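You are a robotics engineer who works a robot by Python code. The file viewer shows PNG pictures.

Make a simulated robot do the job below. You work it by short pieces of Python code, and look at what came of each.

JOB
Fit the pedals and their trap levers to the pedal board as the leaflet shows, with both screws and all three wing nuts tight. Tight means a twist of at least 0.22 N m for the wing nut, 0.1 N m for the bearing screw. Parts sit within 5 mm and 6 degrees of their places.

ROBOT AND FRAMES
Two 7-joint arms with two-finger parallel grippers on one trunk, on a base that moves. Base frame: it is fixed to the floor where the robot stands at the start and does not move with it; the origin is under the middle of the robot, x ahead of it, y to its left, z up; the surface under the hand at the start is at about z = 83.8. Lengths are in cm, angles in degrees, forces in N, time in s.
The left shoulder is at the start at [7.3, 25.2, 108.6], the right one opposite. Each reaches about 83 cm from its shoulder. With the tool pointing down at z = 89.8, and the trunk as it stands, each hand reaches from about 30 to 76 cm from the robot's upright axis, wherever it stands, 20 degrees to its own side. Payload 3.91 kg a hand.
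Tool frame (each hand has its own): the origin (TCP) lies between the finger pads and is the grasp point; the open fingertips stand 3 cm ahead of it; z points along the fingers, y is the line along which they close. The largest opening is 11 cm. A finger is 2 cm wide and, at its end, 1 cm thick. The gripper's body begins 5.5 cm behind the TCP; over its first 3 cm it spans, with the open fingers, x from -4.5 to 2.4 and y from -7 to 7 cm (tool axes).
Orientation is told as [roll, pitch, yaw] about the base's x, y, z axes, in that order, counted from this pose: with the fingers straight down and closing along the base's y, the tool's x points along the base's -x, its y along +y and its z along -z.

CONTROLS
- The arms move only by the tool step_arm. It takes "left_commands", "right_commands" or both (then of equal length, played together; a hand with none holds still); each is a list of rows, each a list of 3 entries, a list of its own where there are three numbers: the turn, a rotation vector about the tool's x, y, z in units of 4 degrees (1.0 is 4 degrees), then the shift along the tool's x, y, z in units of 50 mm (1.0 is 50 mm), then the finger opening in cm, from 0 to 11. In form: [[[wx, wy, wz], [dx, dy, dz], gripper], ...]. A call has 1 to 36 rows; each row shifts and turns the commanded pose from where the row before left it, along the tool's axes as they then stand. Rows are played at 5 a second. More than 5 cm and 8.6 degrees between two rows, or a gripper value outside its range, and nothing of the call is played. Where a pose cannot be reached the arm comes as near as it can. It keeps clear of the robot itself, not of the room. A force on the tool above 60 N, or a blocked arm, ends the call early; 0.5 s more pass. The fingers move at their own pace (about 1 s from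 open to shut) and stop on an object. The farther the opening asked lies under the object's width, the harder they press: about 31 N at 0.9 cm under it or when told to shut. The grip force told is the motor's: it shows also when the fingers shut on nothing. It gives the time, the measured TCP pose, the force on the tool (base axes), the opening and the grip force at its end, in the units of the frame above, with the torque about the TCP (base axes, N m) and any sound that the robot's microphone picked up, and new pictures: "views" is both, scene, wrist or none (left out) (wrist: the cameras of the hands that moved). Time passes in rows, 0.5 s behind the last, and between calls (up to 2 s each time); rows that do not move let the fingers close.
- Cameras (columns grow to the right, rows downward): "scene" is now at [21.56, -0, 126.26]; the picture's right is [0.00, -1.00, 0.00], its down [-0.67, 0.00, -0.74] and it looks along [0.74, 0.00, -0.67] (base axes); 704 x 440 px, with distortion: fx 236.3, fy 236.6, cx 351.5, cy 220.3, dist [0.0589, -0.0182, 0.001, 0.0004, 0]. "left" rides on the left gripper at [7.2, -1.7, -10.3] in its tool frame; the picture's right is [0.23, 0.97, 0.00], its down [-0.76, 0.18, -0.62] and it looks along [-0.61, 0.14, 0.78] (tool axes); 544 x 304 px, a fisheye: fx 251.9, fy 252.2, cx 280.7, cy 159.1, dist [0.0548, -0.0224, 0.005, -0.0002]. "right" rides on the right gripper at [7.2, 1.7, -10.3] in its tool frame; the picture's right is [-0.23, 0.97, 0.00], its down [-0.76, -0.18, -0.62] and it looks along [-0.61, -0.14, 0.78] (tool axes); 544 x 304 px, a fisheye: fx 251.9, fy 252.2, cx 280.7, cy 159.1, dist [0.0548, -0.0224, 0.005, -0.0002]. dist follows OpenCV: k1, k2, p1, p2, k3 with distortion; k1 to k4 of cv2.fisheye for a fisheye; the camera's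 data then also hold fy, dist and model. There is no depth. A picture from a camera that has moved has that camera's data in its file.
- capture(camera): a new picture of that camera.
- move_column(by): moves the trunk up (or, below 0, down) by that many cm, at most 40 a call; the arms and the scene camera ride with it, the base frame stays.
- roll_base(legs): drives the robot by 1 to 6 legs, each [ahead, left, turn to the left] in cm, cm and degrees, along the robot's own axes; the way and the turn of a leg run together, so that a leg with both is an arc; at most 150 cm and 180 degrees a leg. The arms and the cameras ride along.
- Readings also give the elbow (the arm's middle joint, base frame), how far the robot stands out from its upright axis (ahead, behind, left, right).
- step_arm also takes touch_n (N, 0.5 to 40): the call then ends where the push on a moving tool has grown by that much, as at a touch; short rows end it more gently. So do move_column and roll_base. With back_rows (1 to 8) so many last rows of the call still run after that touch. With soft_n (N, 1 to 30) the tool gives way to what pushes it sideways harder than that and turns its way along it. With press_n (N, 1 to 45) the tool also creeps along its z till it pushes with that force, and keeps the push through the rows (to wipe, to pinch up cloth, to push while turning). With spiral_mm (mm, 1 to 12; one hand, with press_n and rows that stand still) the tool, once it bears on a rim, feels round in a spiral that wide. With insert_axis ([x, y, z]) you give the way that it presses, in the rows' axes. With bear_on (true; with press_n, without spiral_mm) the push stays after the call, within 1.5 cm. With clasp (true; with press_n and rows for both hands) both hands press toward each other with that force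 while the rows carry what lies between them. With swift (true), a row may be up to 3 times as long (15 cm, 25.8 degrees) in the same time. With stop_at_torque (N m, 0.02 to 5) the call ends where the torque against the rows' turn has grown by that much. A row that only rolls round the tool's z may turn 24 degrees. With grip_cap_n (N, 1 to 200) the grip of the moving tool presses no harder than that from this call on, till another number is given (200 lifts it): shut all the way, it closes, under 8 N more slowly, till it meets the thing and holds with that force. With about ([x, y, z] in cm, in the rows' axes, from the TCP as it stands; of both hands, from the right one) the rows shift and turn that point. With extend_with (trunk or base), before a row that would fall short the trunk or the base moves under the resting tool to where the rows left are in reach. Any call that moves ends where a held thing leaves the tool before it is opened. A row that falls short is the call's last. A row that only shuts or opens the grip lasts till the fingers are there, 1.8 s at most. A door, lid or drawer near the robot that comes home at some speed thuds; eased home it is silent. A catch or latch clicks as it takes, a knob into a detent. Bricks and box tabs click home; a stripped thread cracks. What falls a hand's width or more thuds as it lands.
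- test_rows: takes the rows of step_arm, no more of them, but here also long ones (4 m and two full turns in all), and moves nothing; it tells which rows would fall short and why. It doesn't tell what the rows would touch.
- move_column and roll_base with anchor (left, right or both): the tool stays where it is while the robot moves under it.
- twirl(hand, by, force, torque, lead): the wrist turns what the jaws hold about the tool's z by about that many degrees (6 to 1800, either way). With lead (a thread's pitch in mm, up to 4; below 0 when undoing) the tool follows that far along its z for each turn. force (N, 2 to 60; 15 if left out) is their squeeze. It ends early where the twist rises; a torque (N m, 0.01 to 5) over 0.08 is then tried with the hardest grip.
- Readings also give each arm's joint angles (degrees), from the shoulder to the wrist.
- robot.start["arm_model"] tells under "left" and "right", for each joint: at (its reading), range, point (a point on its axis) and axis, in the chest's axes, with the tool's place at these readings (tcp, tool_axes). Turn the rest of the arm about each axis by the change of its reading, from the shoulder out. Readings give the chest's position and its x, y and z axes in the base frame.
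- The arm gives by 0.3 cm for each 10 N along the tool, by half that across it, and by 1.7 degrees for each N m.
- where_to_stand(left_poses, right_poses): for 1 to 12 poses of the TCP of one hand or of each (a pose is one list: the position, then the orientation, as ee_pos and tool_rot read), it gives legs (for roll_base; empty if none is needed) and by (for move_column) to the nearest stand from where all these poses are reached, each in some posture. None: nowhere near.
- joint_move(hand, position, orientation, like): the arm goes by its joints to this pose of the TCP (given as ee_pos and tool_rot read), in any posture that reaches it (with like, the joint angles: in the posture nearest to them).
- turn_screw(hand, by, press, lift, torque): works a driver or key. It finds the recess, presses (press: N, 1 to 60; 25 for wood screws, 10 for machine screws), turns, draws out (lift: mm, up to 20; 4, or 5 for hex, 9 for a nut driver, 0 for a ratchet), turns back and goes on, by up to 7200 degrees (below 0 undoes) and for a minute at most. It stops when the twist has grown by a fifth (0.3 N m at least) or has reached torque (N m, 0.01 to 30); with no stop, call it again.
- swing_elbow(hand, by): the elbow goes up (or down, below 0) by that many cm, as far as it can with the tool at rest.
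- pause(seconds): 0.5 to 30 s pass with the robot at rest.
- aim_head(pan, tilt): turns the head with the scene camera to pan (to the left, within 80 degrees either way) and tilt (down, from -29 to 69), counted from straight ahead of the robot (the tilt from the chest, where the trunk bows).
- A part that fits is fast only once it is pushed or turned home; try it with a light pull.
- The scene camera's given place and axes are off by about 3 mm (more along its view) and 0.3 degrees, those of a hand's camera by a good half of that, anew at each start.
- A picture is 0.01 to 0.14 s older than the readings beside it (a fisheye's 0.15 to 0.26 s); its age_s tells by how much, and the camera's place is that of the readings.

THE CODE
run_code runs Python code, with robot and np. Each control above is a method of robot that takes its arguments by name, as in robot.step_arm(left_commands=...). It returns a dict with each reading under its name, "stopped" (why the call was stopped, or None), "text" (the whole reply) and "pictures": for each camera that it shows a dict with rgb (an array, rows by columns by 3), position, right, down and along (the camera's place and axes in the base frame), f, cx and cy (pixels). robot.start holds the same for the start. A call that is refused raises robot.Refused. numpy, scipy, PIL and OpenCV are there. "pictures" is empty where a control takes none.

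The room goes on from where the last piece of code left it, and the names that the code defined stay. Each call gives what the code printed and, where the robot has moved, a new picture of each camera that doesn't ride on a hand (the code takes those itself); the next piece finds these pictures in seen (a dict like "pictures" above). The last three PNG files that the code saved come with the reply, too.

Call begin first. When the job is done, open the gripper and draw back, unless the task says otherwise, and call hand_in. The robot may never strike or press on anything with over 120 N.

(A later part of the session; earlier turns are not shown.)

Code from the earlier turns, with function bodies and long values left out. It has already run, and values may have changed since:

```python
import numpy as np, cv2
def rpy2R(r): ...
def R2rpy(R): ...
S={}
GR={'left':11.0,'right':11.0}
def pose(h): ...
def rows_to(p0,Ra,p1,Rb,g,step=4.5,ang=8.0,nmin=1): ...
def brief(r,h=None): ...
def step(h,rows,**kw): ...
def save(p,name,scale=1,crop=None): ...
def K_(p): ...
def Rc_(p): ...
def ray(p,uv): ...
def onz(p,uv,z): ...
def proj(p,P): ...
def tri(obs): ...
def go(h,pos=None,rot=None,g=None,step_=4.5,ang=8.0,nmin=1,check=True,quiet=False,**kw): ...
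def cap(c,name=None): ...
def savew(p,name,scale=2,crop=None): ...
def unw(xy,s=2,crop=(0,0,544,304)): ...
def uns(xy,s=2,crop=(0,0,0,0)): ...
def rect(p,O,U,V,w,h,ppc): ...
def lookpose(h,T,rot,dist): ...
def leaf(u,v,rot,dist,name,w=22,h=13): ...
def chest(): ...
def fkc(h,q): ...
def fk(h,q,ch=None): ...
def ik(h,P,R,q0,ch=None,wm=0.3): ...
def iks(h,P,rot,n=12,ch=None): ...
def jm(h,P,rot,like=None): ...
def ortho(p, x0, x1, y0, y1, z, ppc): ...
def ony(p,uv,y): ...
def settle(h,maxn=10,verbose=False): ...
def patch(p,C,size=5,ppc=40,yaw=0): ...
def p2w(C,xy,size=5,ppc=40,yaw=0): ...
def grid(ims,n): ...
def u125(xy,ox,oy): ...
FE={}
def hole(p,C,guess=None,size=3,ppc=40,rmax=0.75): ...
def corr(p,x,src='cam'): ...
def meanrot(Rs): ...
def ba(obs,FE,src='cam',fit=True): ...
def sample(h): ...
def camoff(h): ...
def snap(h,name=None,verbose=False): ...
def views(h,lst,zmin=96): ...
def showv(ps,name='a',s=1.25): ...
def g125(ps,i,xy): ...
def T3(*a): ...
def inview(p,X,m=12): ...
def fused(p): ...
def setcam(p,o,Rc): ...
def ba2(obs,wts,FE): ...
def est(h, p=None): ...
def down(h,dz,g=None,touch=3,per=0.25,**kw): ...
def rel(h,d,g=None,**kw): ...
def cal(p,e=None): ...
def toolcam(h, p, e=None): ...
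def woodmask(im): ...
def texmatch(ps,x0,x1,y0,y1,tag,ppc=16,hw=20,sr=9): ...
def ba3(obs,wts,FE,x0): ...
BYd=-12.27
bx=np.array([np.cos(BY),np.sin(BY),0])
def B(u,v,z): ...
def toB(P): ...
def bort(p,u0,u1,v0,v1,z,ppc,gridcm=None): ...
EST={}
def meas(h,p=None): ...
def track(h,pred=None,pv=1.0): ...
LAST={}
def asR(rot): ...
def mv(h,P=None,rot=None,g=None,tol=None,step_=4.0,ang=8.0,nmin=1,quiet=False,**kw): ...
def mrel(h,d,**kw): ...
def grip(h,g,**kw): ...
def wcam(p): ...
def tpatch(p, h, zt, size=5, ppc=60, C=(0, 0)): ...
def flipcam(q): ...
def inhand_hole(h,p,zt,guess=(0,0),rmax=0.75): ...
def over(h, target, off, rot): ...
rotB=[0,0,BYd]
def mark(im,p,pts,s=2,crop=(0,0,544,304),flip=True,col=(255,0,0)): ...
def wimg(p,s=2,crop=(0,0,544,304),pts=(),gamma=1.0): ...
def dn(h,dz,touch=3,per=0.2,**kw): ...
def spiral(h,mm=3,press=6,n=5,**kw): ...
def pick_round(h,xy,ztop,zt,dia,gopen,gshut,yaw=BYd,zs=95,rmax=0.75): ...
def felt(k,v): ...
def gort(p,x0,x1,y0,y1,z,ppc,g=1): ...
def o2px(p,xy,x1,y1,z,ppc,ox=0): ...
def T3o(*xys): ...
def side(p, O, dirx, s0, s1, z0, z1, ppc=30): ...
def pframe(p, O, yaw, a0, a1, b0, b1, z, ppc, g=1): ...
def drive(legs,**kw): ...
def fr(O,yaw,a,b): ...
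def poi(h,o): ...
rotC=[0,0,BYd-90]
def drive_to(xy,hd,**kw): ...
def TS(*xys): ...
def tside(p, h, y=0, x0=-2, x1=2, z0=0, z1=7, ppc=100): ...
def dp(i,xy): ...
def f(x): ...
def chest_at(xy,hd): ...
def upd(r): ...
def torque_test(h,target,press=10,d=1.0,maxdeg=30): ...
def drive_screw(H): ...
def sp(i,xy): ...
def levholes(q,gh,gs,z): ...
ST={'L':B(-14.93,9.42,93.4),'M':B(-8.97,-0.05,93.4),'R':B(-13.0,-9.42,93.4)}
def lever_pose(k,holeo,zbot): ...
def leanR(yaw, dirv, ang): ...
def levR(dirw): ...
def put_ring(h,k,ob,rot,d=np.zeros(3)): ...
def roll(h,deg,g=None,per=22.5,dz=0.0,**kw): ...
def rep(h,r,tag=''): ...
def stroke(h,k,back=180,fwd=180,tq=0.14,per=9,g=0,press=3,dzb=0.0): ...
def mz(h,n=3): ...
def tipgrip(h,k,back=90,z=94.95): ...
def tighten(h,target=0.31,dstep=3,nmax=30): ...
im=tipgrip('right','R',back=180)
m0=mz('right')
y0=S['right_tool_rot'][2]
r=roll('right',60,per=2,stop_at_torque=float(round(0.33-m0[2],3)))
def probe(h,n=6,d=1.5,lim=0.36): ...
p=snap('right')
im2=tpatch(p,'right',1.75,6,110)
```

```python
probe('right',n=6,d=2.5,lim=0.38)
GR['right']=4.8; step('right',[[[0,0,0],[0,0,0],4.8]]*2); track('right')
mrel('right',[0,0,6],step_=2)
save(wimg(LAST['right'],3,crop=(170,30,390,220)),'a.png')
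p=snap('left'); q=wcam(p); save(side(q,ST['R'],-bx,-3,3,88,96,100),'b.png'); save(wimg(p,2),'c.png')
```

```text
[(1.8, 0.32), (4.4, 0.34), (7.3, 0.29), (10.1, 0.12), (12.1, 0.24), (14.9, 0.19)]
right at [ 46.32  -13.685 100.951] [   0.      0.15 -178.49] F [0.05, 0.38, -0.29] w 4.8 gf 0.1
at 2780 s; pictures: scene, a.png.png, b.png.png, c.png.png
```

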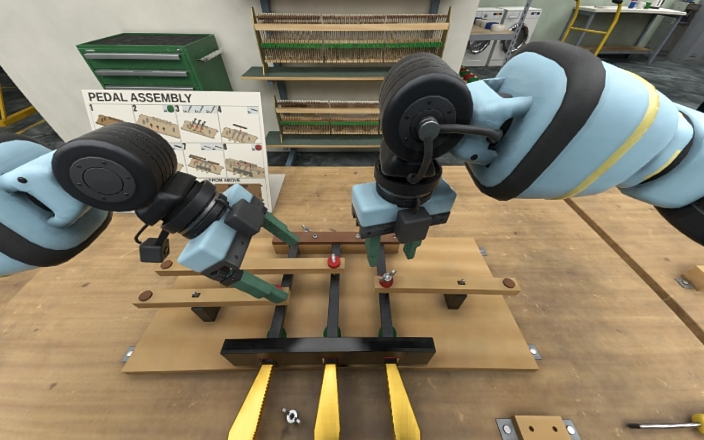

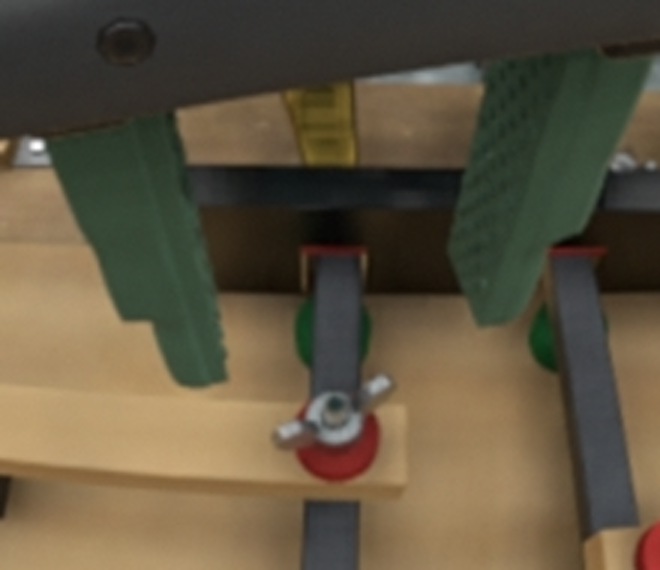

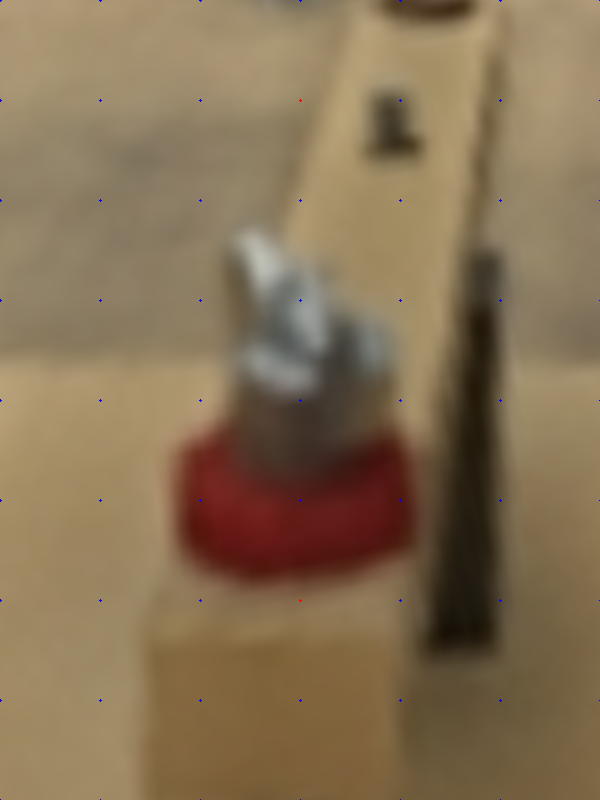

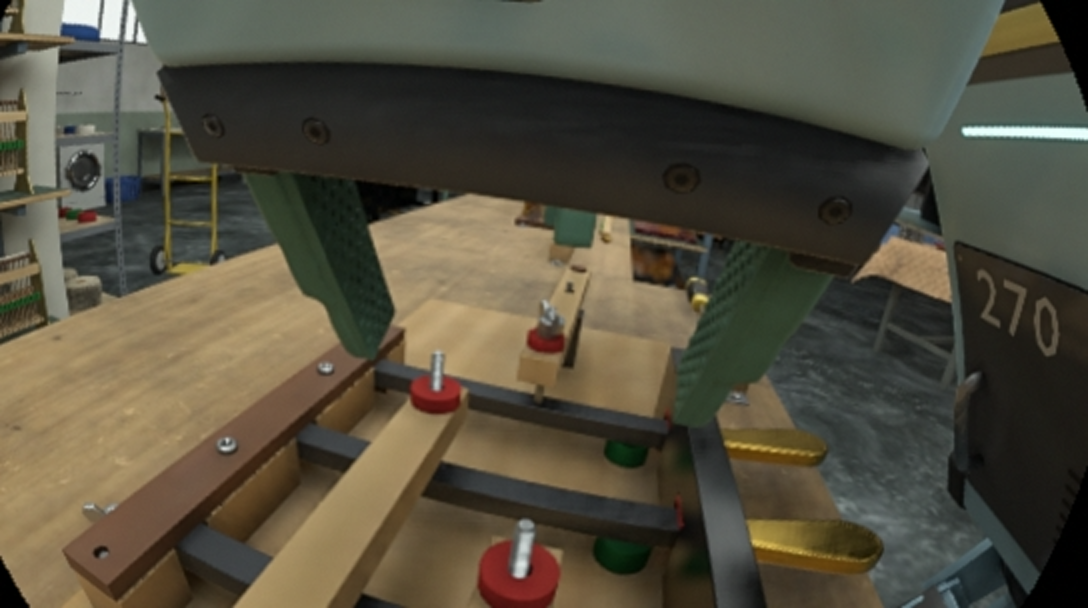

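```python
mv('right',[ST['R'][0],ST['R'][1],96.0],step_=2)
p=LAST['right']; im=tpatch(p,'right',EST['right'][0][2]-93.2,6,110); save(im,'a.png')
print(R2rpy(EST['right'][1]))
```

```text
right at [ 46.426 -13.952  96.074] [   0.04    0.17 -178.54] F [-0.28, -0.11, -0.31] w 4.8 gf 0.1
[   0.036    0.172 -178.536]
at 2783 s; pictures: scene, a.png.png
```

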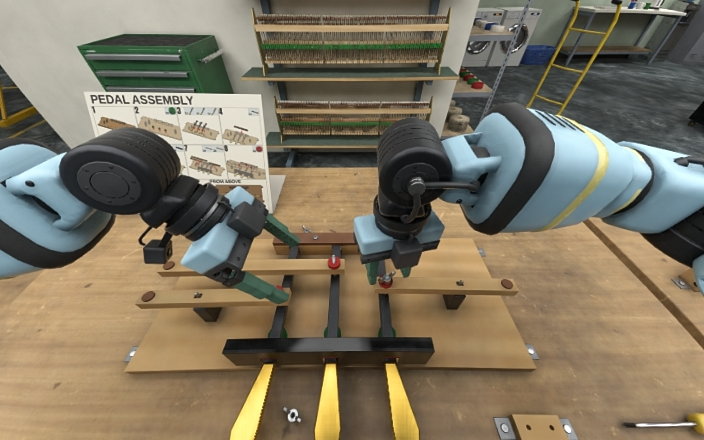

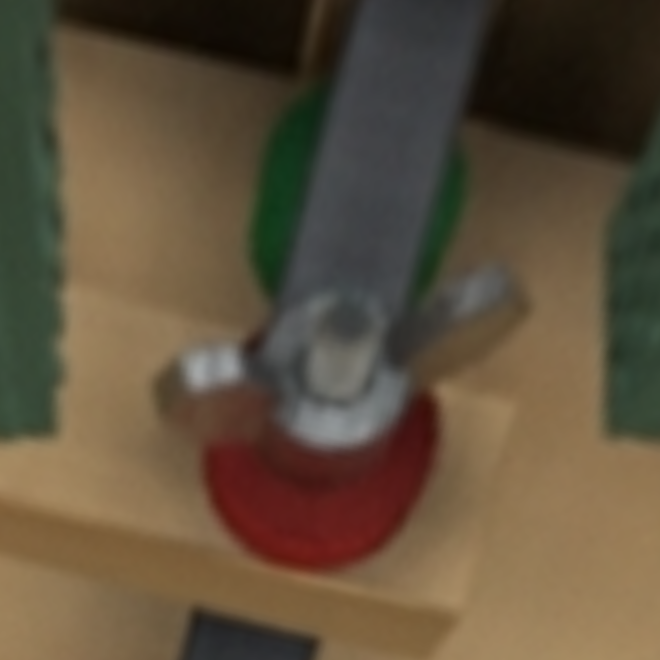

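```python
mrel('right',[0,0,6],quiet=True)
mv('right',B(-16,-28,103),[0,0,-100],quiet=True)
C=np.array([FE['w3'][0],FE['w3'][1],82.96]); print(toB(C))
mv('left',B(-8,12,102),[0,-10,-60],g=3,quiet=True)
mv('left',[C[0],C[1],99],rotC,quiet=True); 
mv('left',[C[0],C[1],93],rotC,quiet=True); pa=LAST['left']
qa=wcam(pa)
save(pframe(qa,C,BYd,-8,5,-6,6,82.96,60,1),'a.png'); save(wimg(pa,2),'b.png')
print(S['left_joint angles'])
```

```text
[ 6.947  8.217 82.96 ]
[118.9, 17.0, -85.1, 64.1, 87.4, -94.0, -42.8]
at 2800 s; pictures: scene, a.png.png, b.png.png
```

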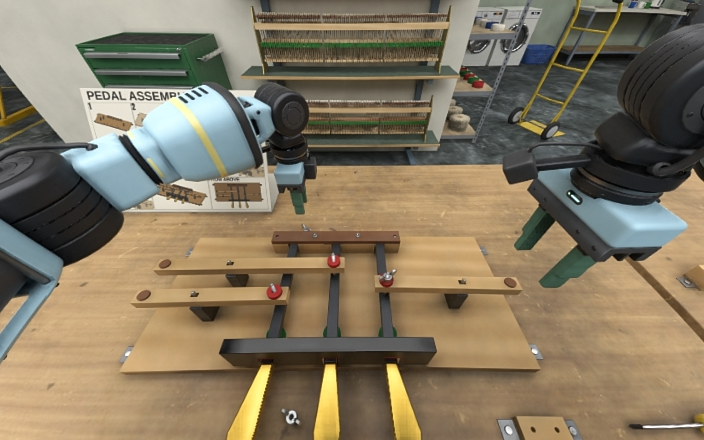

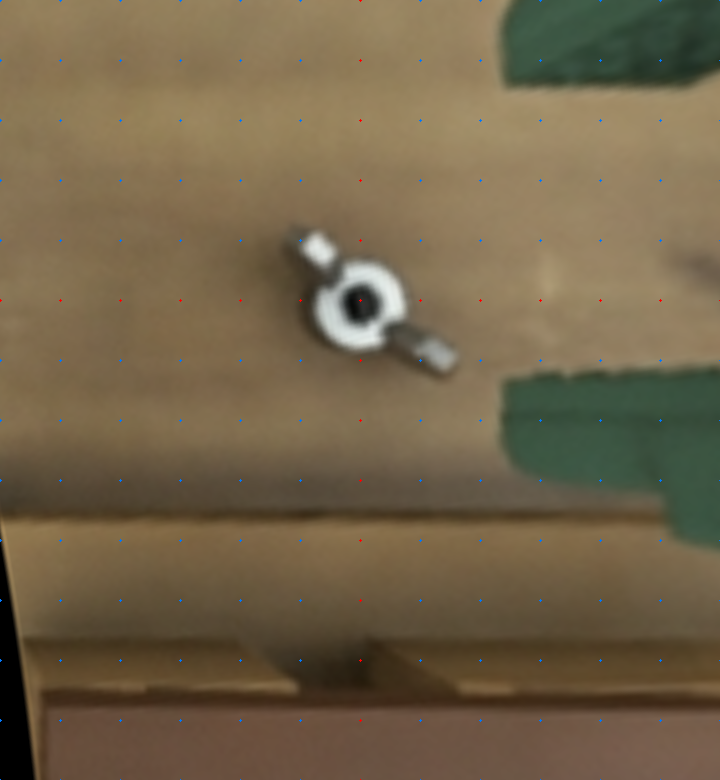

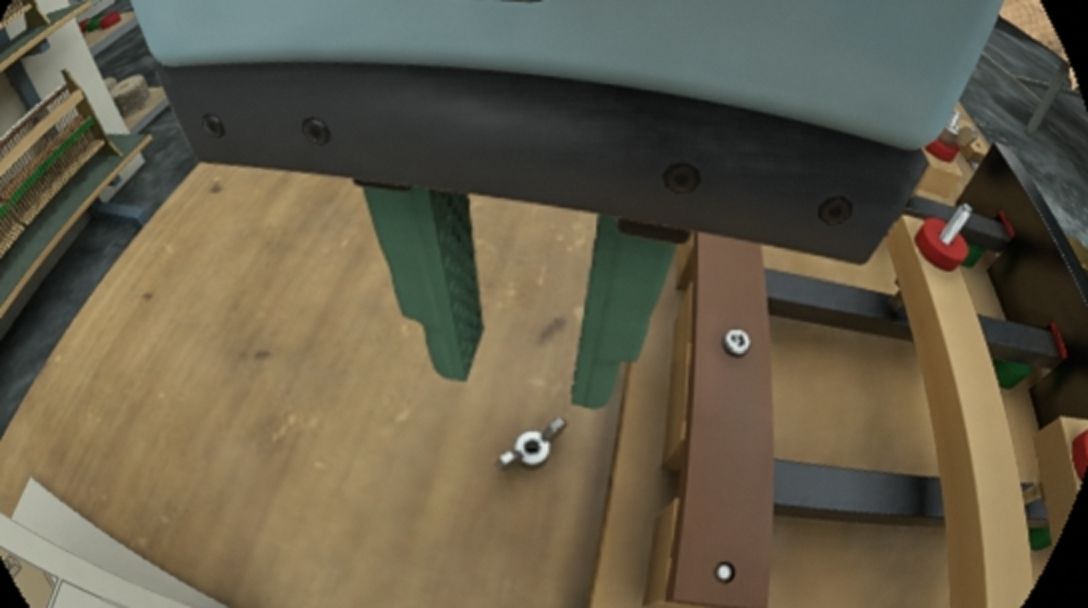

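```python
uv,d,W=hole(qa,C,rmax=0.6); print(toB(W),d)
rotN=[0,0,BYd+48.3]
mv('left',[W[0],W[1],96],[0,0,-30],quiet=True)
mv('left',[W[0],W[1],93],rotN,quiet=True)
mv('left',[W[0],W[1],88.5],rotN,g=2.8,quiet=True)
uv,d,W2=hole(wcam(LAST['left']),W,rmax=0.6); print(toB(W2),d)
X=(W+W2)/2
mv('left',[X[0],X[1],85.25],rotN,tol=0.06,step_=1,touch_n=4)
im=tpatch(LAST['left'],'left',EST['left'][0][2]-82.96,5,130); cv2.drawMarker(im,(325,325),(255,0,0),0,14,1); save(im,'a.png')
print(S['left_joint angles'])
```

```text
[ 6.87   8.212 82.96 ] 0.6923664307148374
[ 7.046  8.211 82.96 ] 0.7023840183552192
left at [69.714 -0.844 85.243] [ 0.24  0.08 35.77] F [0.04, 0.0, -0.16] w 2.79 gf 0.0
[111.5, 16.4, -87.0, 63.2, 83.0, -87.5, 95.0]
at 2821 s; pictures: scene, a.png.png
```

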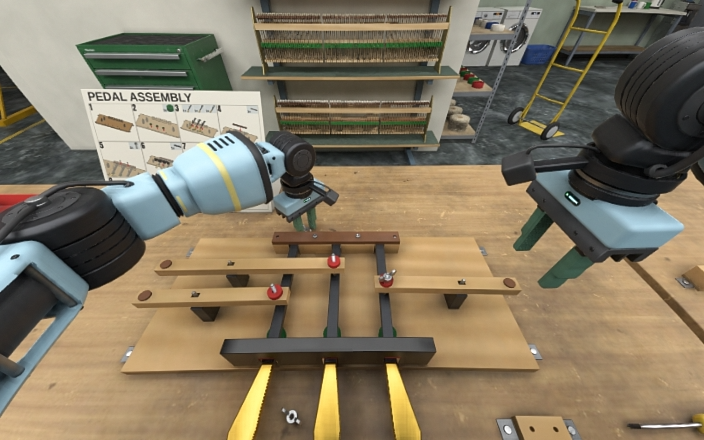

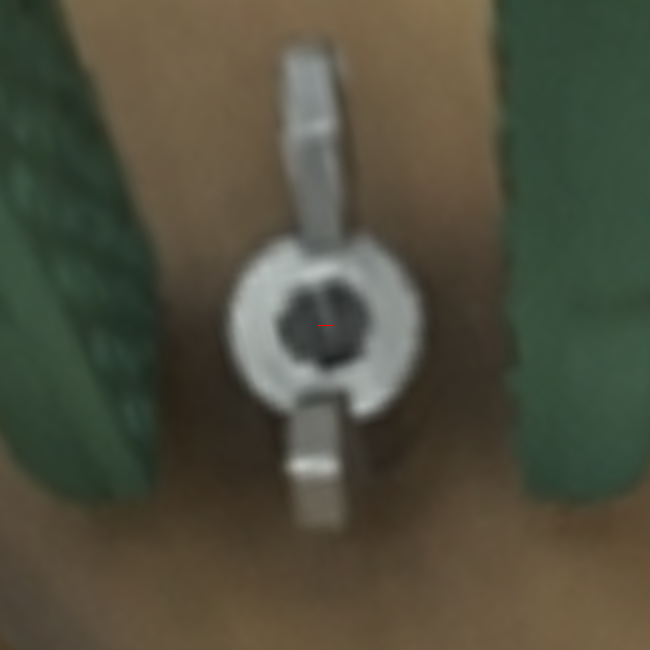

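```python
def ih(h,zg,size=3):
    im=tpatch(LAST[h],h,zg-82.96,size,130); n=im.shape[0]//2; cv2.drawMarker(im,(n,n),(255,0,0),0,14,1); return im
grip('left',0); zg=EST['left'][0][2]; im1=ih('left',zg)
mrel('left',[0,0,5],step_=2,quiet=True)
mrel('left',[0,0,10]); im2=ih('left',zg)
save(grid([im1,im2],2),'a.png'); print(zg)
```

```text
grip 1.38 30.7 [-0.41, 0.05, 0.21] None
left at [ 69.666  -0.788 100.139] [-0.08 -0.1  36.08] F [0.16, -0.07, 0.02] w 1.38 gf 30.9
85.24286835656976
at 2829 s; pictures: scene, a.png.png
```

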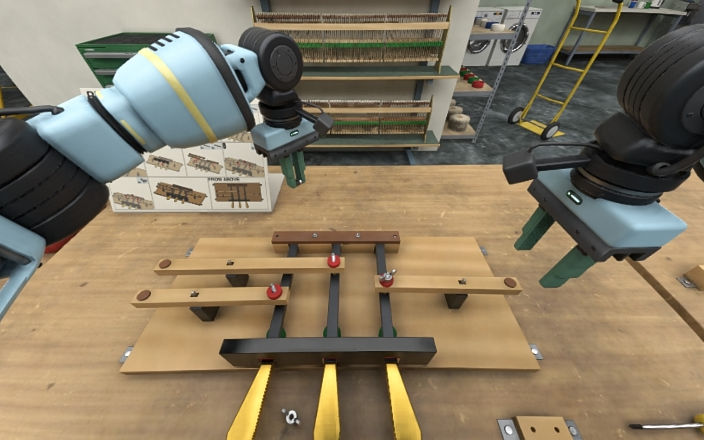

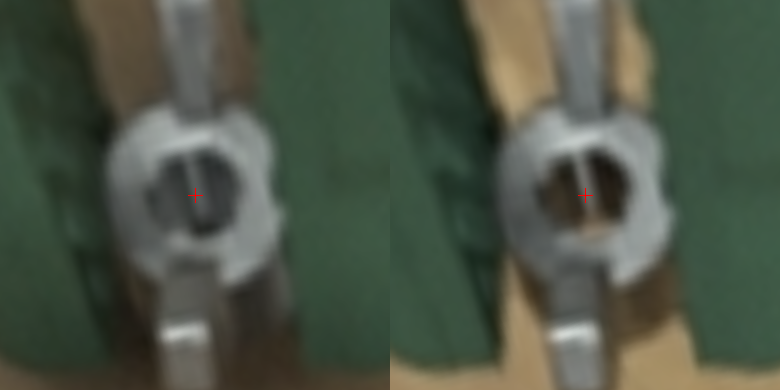

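```python
ob=np.array([0.0,0.0,zg-82.0])
rot=[0,0,60]
mv('left',[ST['M'][0],ST['M'][1],101],rot,quiet=True)
r=put_ring('left','M',ob,rot)
if not r['stopped']:
    r=dn('left',1.2,touch=2.5,per=0.06); print('nut bottom',poi('left',ob))
print(S['left_joint angles'])
save(wimg(LAST['left'],4,crop=(190,50,370,190),pts=[]),'c.png')
```

```text
left at [52.358 -5.591 96.929] [ 0.06 -0.2  60.19] F [0.11, -0.2, -0.03] w 1.38 gf 31.1
off [ 0.01 -0.02  0.29]
left at [52.32  -5.575 96.612] [ 0.1  -0.19 60.16] F [-0.46, 0.42, -0.14] M [0.01, -0.04, 0.03] w 1.38 TOUCH
off [-0.03 -0.   -0.03]
[124.3, 18.4, -86.4, 100.1, 95.3, -94.4, 154.7]
at 2847 s; pictures: scene, a.png.png, b.png.png, c.png.png
```

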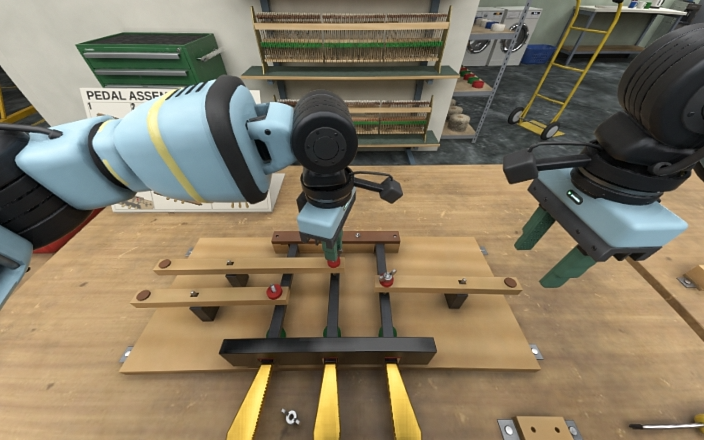

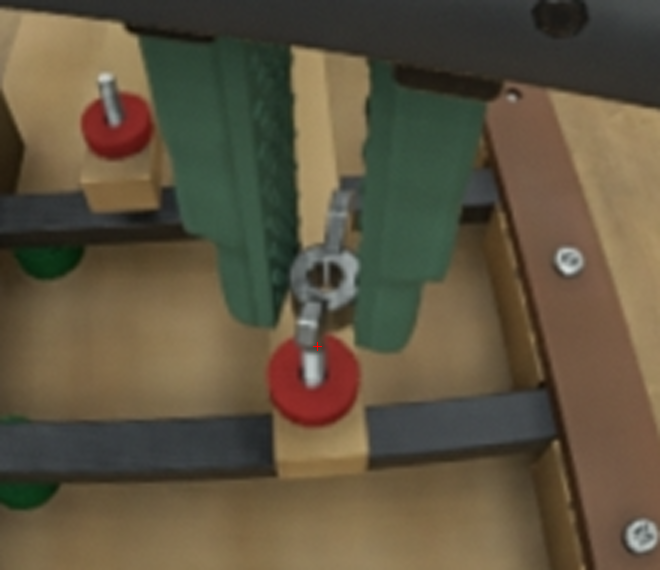

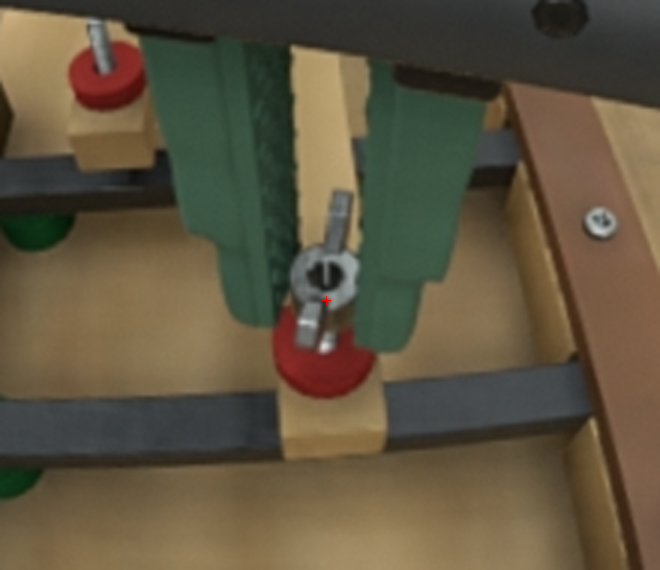

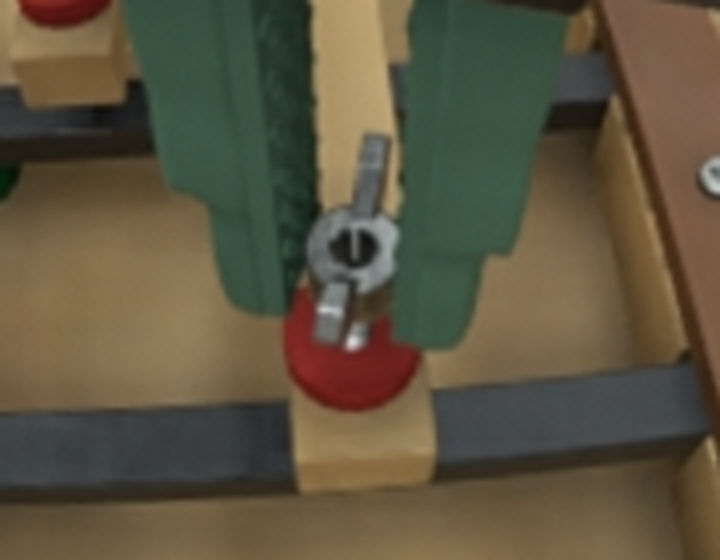

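```python
P,R,_=EST['left']
mv('left',P+R@np.array([0,0.09,0])+[0,0,0.15],rot)
r=dn('left',2.2,touch=2.5,per=0.07); print('nut bottom',poi('left',ob), poi('left',ob)-ST['M'])
save(wimg(LAST['left'],4,crop=(190,50,370,190),pts=[]),'c.png')
```

```text
left at [52.284 -5.543 96.785] [ 0.02  0.09 59.83] F [-0.11, -0.11, -0.09] w 1.38 gf 30.6
left at [52.234 -5.501 96.654] [-0.01  0.13 59.84] F [0.11, -0.26, 0.33] M [0.0, -0.02, 0.0] w 1.38 TOUCH
nut bottom [52.231 -5.508 93.412] [-0.117  0.054  0.012]
at 2853 s; pictures: scene, c.png.png
```

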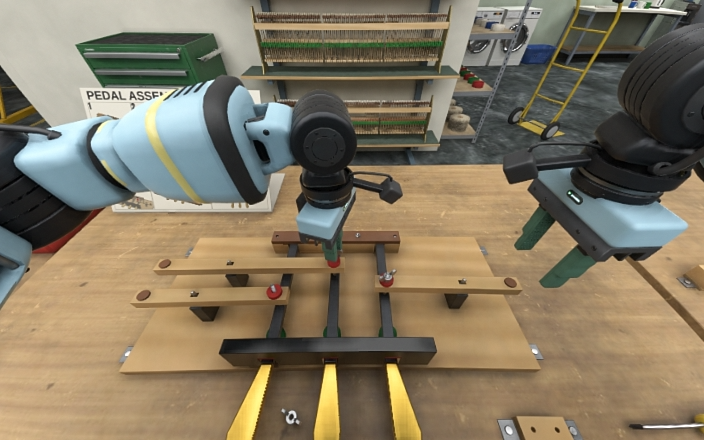

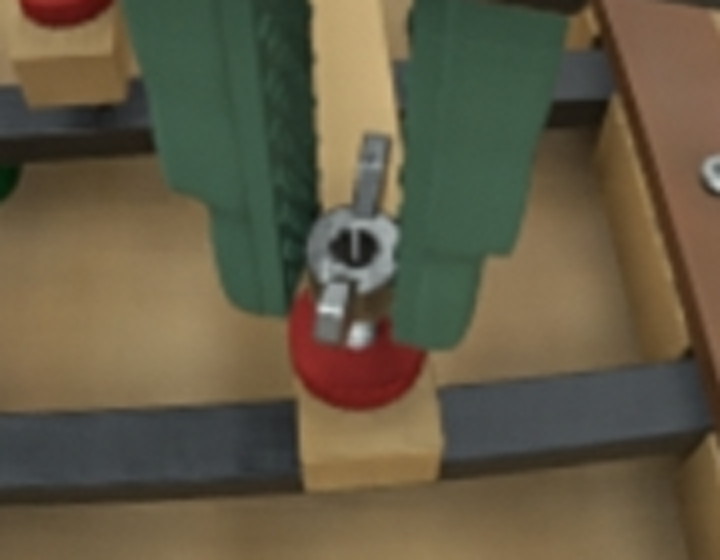

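```python
r=spiral('left',mm=2,press=4)
print('nut bottom',poi('left',ob), poi('left',ob)-ST['M'])
save(wimg(LAST['left'],4,crop=(190,50,370,190),pts=[]),'c.png')
```

```text
!! the left tool went since the first touch : [0.07, 0.06, -1.39]
spiral: stopped in row 5 (left hand): it sank and bears again, or is held from two sides; the commanded pose is now the measured one [52.31, -5.71, 95.16] [0.4, -0.8, 0.0]
left at [52.32  -5.586 95.186] [-0.07  0.09 59.83] F [0.28, -0.46, -0.11] M [-0.02, 0.0, -0.03] w 1.38
nut bottom [52.321 -5.593 91.943] [-0.026 -0.03  -1.457]
at 2859 s; pictures: scene, c.png.png
```

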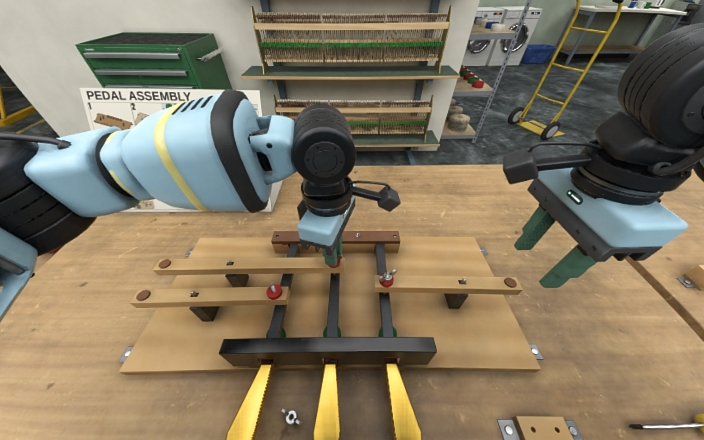

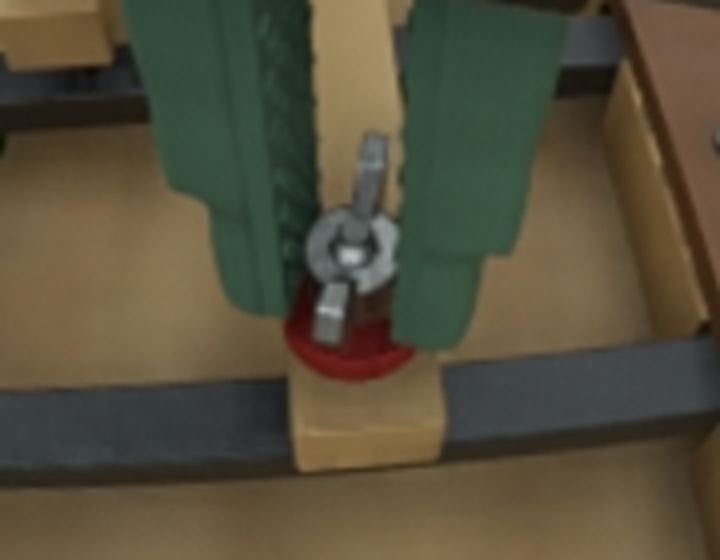

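```python
def stroke(h,k,back=180,fwd=180,tq=0.14,per=7.5,press=2.5,z=95.1):
    GR[h]=4.8; step(h,[[[0,0,0],[0,0,0],4.8]]*2)
    r=roll(h,-back); assert not r['stopped'],r['stopped']
    track(h); yaw=R2rpy(EST[h][1])[2]
    mv(h,[ST[k][0],ST[k][1],z],[0,0,yaw],quiet=True)
    GR[h]=0; r=step(h,[[[0,0,0],[0,0,0],0]]*2); rep(h,r,' grip')
    assert r[h+'_grip_width']>3.3
    y0=r[h+'_tool_rot'][2]
    r=roll(h,fwd,per=per,press_n=press,stop_at_torque=tq); rep(h,r,' turn')
    t=(y0-r[h+'_tool_rot'][2])%360; TOT[k]+=t; print('  turned',round(t,1),'total',round(TOT[k]))
    return r
TOT={'M':0,'L':0}
for i in range(3):
    r=roll('left',90,per=10,press_n=4,stop_at_torque=0.15); rep('left',r)
    if r['stopped']: break
    TOT['M']+=90
if not r['stopped']:
    r=stroke('left','M',back=270,press=3.5)
    for i in range(2):
        if r['stopped']: break
        r=stroke('left','M',press=3.5)
p=snap('left'); save(tpatch(p,'left',1.75,6,110),'a.png')
```

```text
stop: None pos [52.3, -5.66, 95.13] rot [-0.1, 0.0, -30.2] F [0.7, 1.3, 2.9] M [0.11, -0.02, 0.01] w 1.38 j7 64.6 []
 stop: None pos [52.25, -5.6, 95.16] rot [0.0, -0.3, -120.1] F [0.6, 0.1, 2.2] M [0.02, 0.0, 0.02] w 1.38 j7 -25.4 []
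 stop: None pos [52.3, -5.7, 95.11] rot [0.0, -0.2, 149.7] F [0.5, -1.1, 5.1] M [0.05, 0.05, 0.01] w 1.38 j7 -115.6 []
 grip stop: None pos [52.32, -5.74, 95.04] rot [-0.3, 0.0, 59.7] F [-2.0, 1.4, -0.2] M [0.01, 0.06, 0.01] w 3.44 j7 154.7 []
 turn stop: None pos [52.35, -5.67, 95.03] rot [0.1, -0.2, -120.1] F [1.0, 0.5, 4.7] M [0.09, 0.19, 0.02] w 3.44 j7 -25.4 []
  turned 179.8 total 450
 grip stop: None pos [52.44, -5.4, 95.11] rot [0.0, -0.1, 59.8] F [2.1, -0.8, -0.2] M [0.0, -0.01, 0.01] w 3.45 j7 154.7 []
 turn stop: None pos [52.24, -5.64, 95.11] rot [0.2, 0.2, -120.2] F [0.2, -1.7, 4.6] M [-0.12, -0.2, 0.06] w 3.45 j7 -25.2 []
  turned 180.0 total 630
 grip stop: None pos [52.39, -5.63, 95.11] rot [-0.2, 0.0, 59.6] F [-0.8, -0.3, -0.6] M [0.02, 0.0, 0.0] w 3.45 j7 154.6 []
 turn stop: None pos [52.26, -5.63, 95.06] rot [-0.1, 0.2, -120.1] F [1.0, 0.3, 4.8] M [0.0, 0.06, 0.01] w 3.45 j7 -25.4 []
  turned 179.7 total 810
at 2906 s; pictures: scene, a.png.png
```

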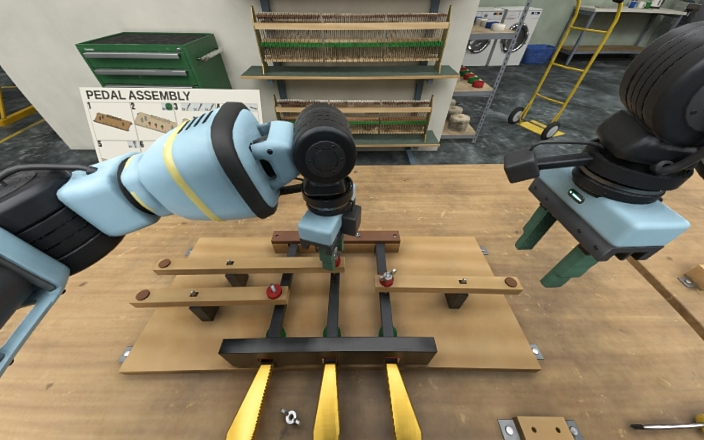

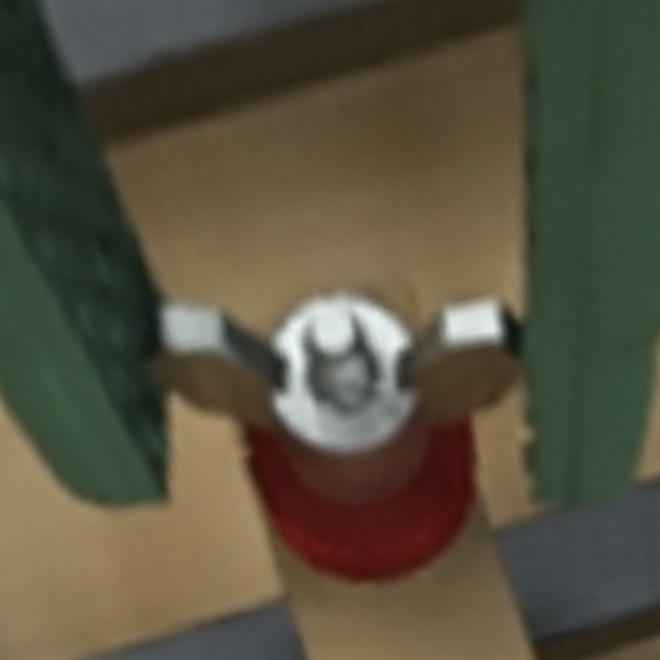

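```python
for i in range(6):
    r=stroke('left','M',press=3,z=95.05)
    if r['stopped']: break
p=snap('left'); save(tpatch(p,'left',1.75,6,110),'a.png')
```

```text
grip stop: None pos [52.36, -5.57, 94.98] rot [-0.2, 0.3, 59.9] F [0.6, -0.4, -0.9] M [0.0, 0.02, 0.01] w 3.47 j7 154.7 []
 turn stop: None pos [52.3, -5.58, 95.0] rot [-0.1, -0.2, -120.2] F [1.0, -0.2, 3.0] M [0.02, 0.05, 0.08] w 3.47 j7 -25.7 []
  turned 180.1 total 990
 grip stop: None pos [52.42, -5.57, 95.12] rot [0.2, 0.0, 59.8] F [0.8, 0.9, -0.1] M [0.0, 0.03, 0.0] w 3.44 j7 154.6 []
 turn stop: None pos [52.34, -5.65, 95.02] rot [0.2, -0.1, -120.4] F [0.5, -2.1, 2.1] M [-0.03, -0.08, 0.07] w 3.44 j7 -25.5 []
  turned 180.2 total 1170
 grip stop: None pos [52.36, -5.69, 95.1] rot [0.2, 0.0, 59.8] F [-0.2, 0.1, 0.3] M [0.0, -0.01, 0.04] w 3.45 j7 154.6 []
 turn stop: None pos [52.34, -5.5, 94.97] rot [0.2, -0.1, -120.1] F [1.8, -1.1, 3.3] M [0.01, 0.07, 0.09] w 3.45 j7 -25.1 []
  turned 179.9 total 1350
 grip stop: None pos [52.23, -5.67, 94.99] rot [0.2, 0.4, 59.7] F [-0.7, 1.3, 0.4] M [-0.02, 0.01, -0.01] w 3.41 j7 154.4 []
 turn stop: stopped in row 9 (left hand): the torque grew by the amount asked; the commanded pose is now the measured one pos [52.37, -5.6, 94.95] rot [0.1, 0.4, 1.9] F [2.0, -0.7, 0.7] M [0.05, 0.0, -0.07] w 3.41 j7 96.7 []
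  turned 57.8 total 1407
at 2954 s; pictures: scene, a.png.png
```

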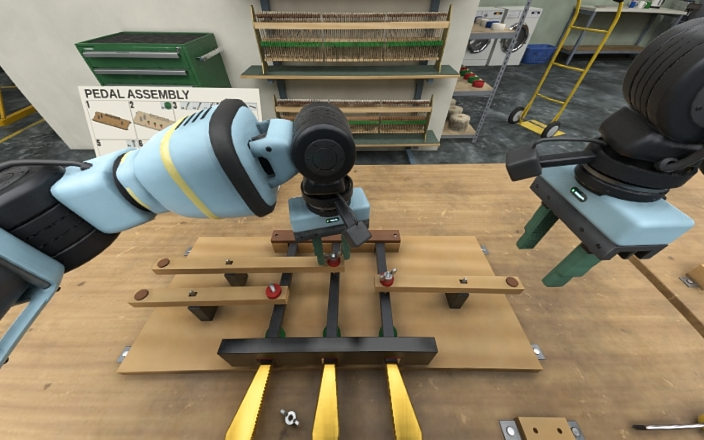

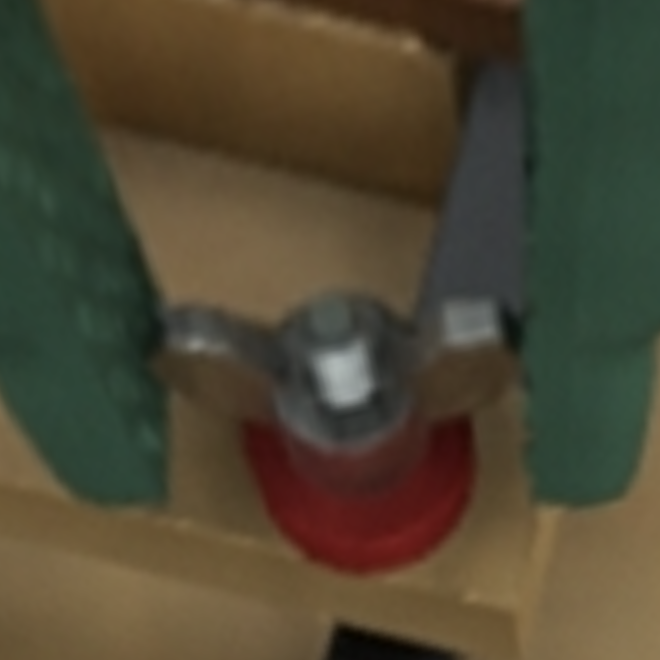

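```python
def final(h,k,T=0.33):
    for i in range(3):
        m0=mz(h); y0=S[h+'_tool_rot'][2]
        r=roll(h,72,per=2,stop_at_torque=float(round(T-m0[2],3))); rep(h,r); t=(y0-r[h+'_tool_rot'][2])%360; TOT[k]+=t; print('m0',m0,'turned',t,'total',TOT[k])
        if r['stopped']: break
    a=tpatch(snap(h),h,1.75,6,110)
    probe(h,n=5)
    b=tpatch(snap(h),h,1.75,6,110); save(grid([a,b],2),'a.png')
final('left','M')
```

```text
stop: None pos [52.38, -5.58, 94.93] rot [-0.1, 0.4, -69.5] F [-0.6, -0.6, -0.1] M [0.02, -0.02, 0.17] w 3.41 j7 25.4 []
m0 [ 0.017  0.02  -0.037] turned 71.5 total 1478.9999999999998
 stop: stopped in row 15 (left hand): the torque grew by the amount asked; the commanded pose is now the measured one pos [52.4, -5.59, 94.93] rot [-0.1, 0.3, -96.5] F [0.5, 0.1, -0.7] M [0.01, 0.04, -0.14] w 3.41 j7 -1.5 []
m0 [ 0.003 -0.013  0.083] turned 26.700000000000003 total 1505.6999999999998
[(1.0, 0.26), (2.6, 0.26), (3.9, 0.34), (6.1, 0.14), (6.9, 0.22)]
at 2976 s; pictures: scene, a.png.png
```

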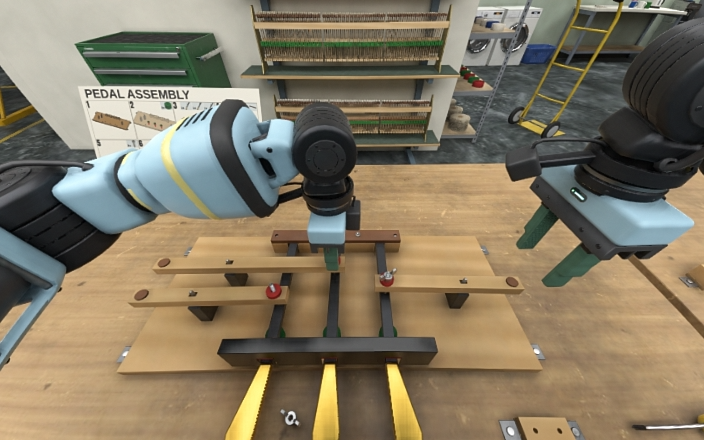

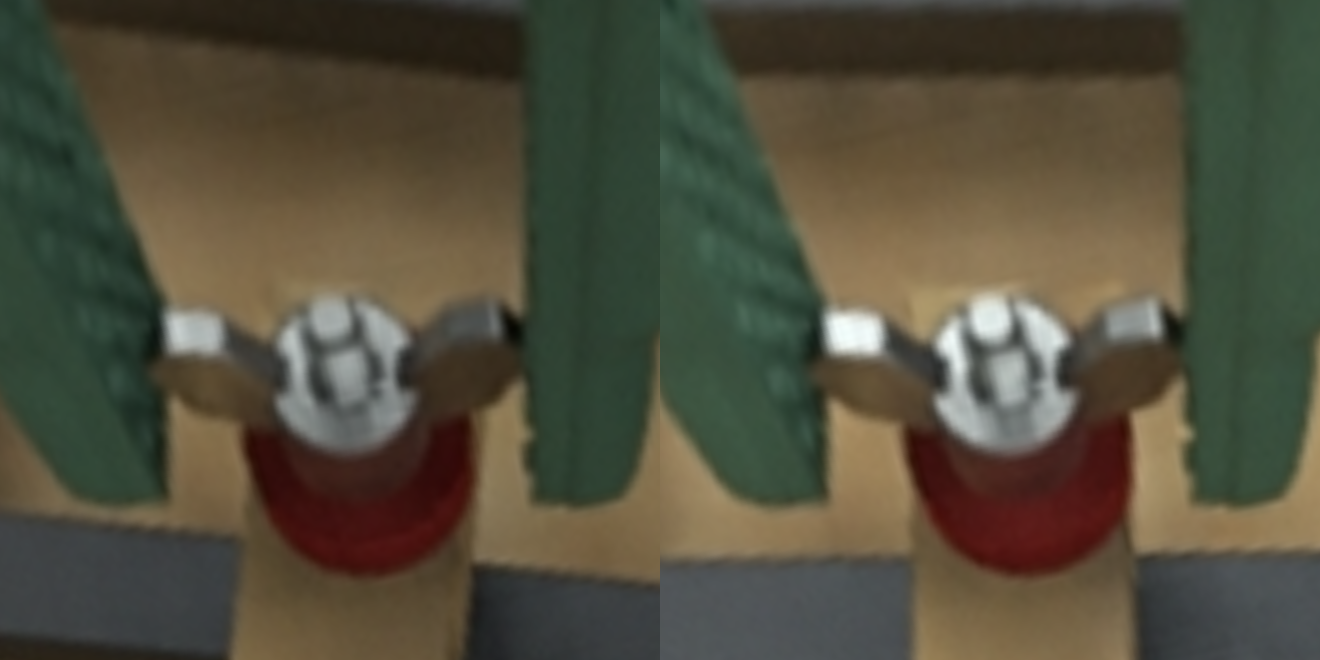

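```python
probe('left',n=8,d=2.5,lim=0.40)
b=tpatch(snap('left'),'left',1.75,6,110); save(b,'a.png')
```

```text
[(2.0, 0.26), (4.5, 0.28), (7.1, 0.26), (9.7, 0.28), (11.9, 0.35), (14.7, 0.2), (17.4, 0.28), (19.3, 0.32)]
at 2981 s; pictures: scene, a.png.png
```

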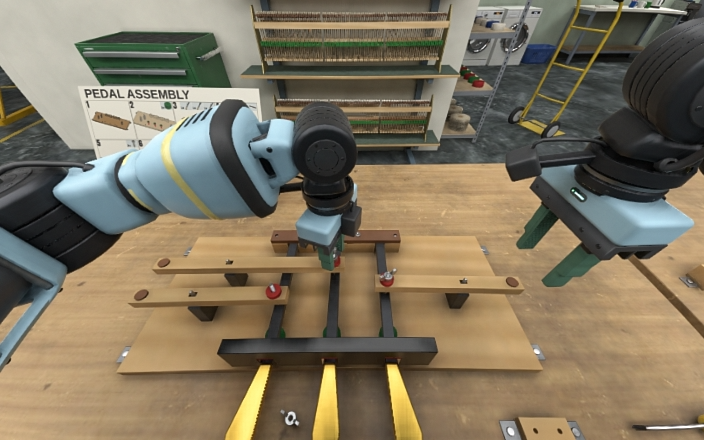

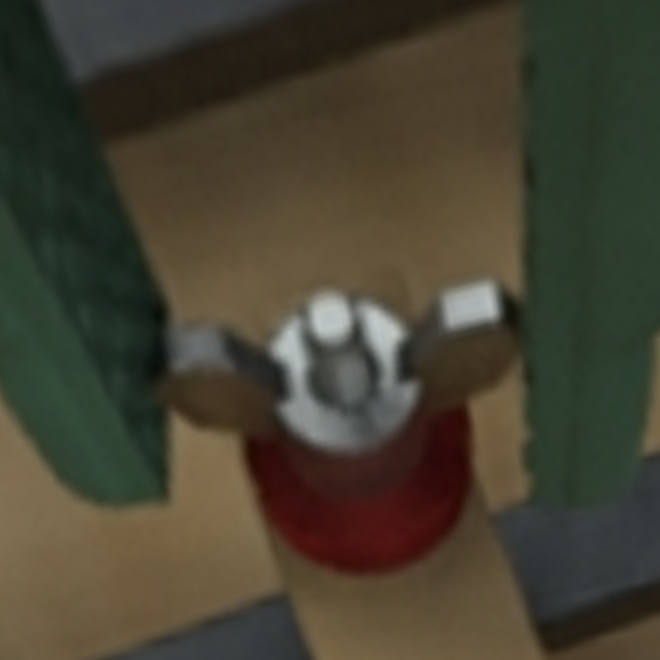

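```python
GR['left']=4.8; step('left',[[[0,0,0],[0,0,0],4.8]]*2); track('left')
mrel('left',[0,0,7],step_=2)
save(wimg(LAST['left'],3,crop=(170,30,390,220)),'c.png')
mv('left',B(-12,12,103),[0,0,-60],g=2.6,quiet=True)
drive_to(B(-64,-4,0),-12.6)
C=np.array([FE['w1'][0],FE['w1'][1],82.96]); print(toB(C))
mv('left',[C[0],C[1],97],rotB,quiet=True); pa=LAST['left']; qa=wcam(pa)
save(grid([pframe(qa,C,BYd,-7,9,-8,8,z,40,1) for z in (82.96,86.3)],2),'a.png'); save(wimg(pa,2),'b.png')
```

```text
left at [ 52.245  -5.451 101.951] [  -0.23    0.39 -123.87] F [-0.1, -0.03, -0.25] w 4.82 gf 0.0
None [-2.23, 2.4, -12.6] [2.8, 1.25, 111.35] [43.32, 7.73, 102.95] [31.18, -30.56, 102.9] [0.0, -0.5, 0.9]
[-29.819   5.393  82.96 ]
at 2996 s; pictures: scene, c.png.png, a.png.png, b.png.png
```

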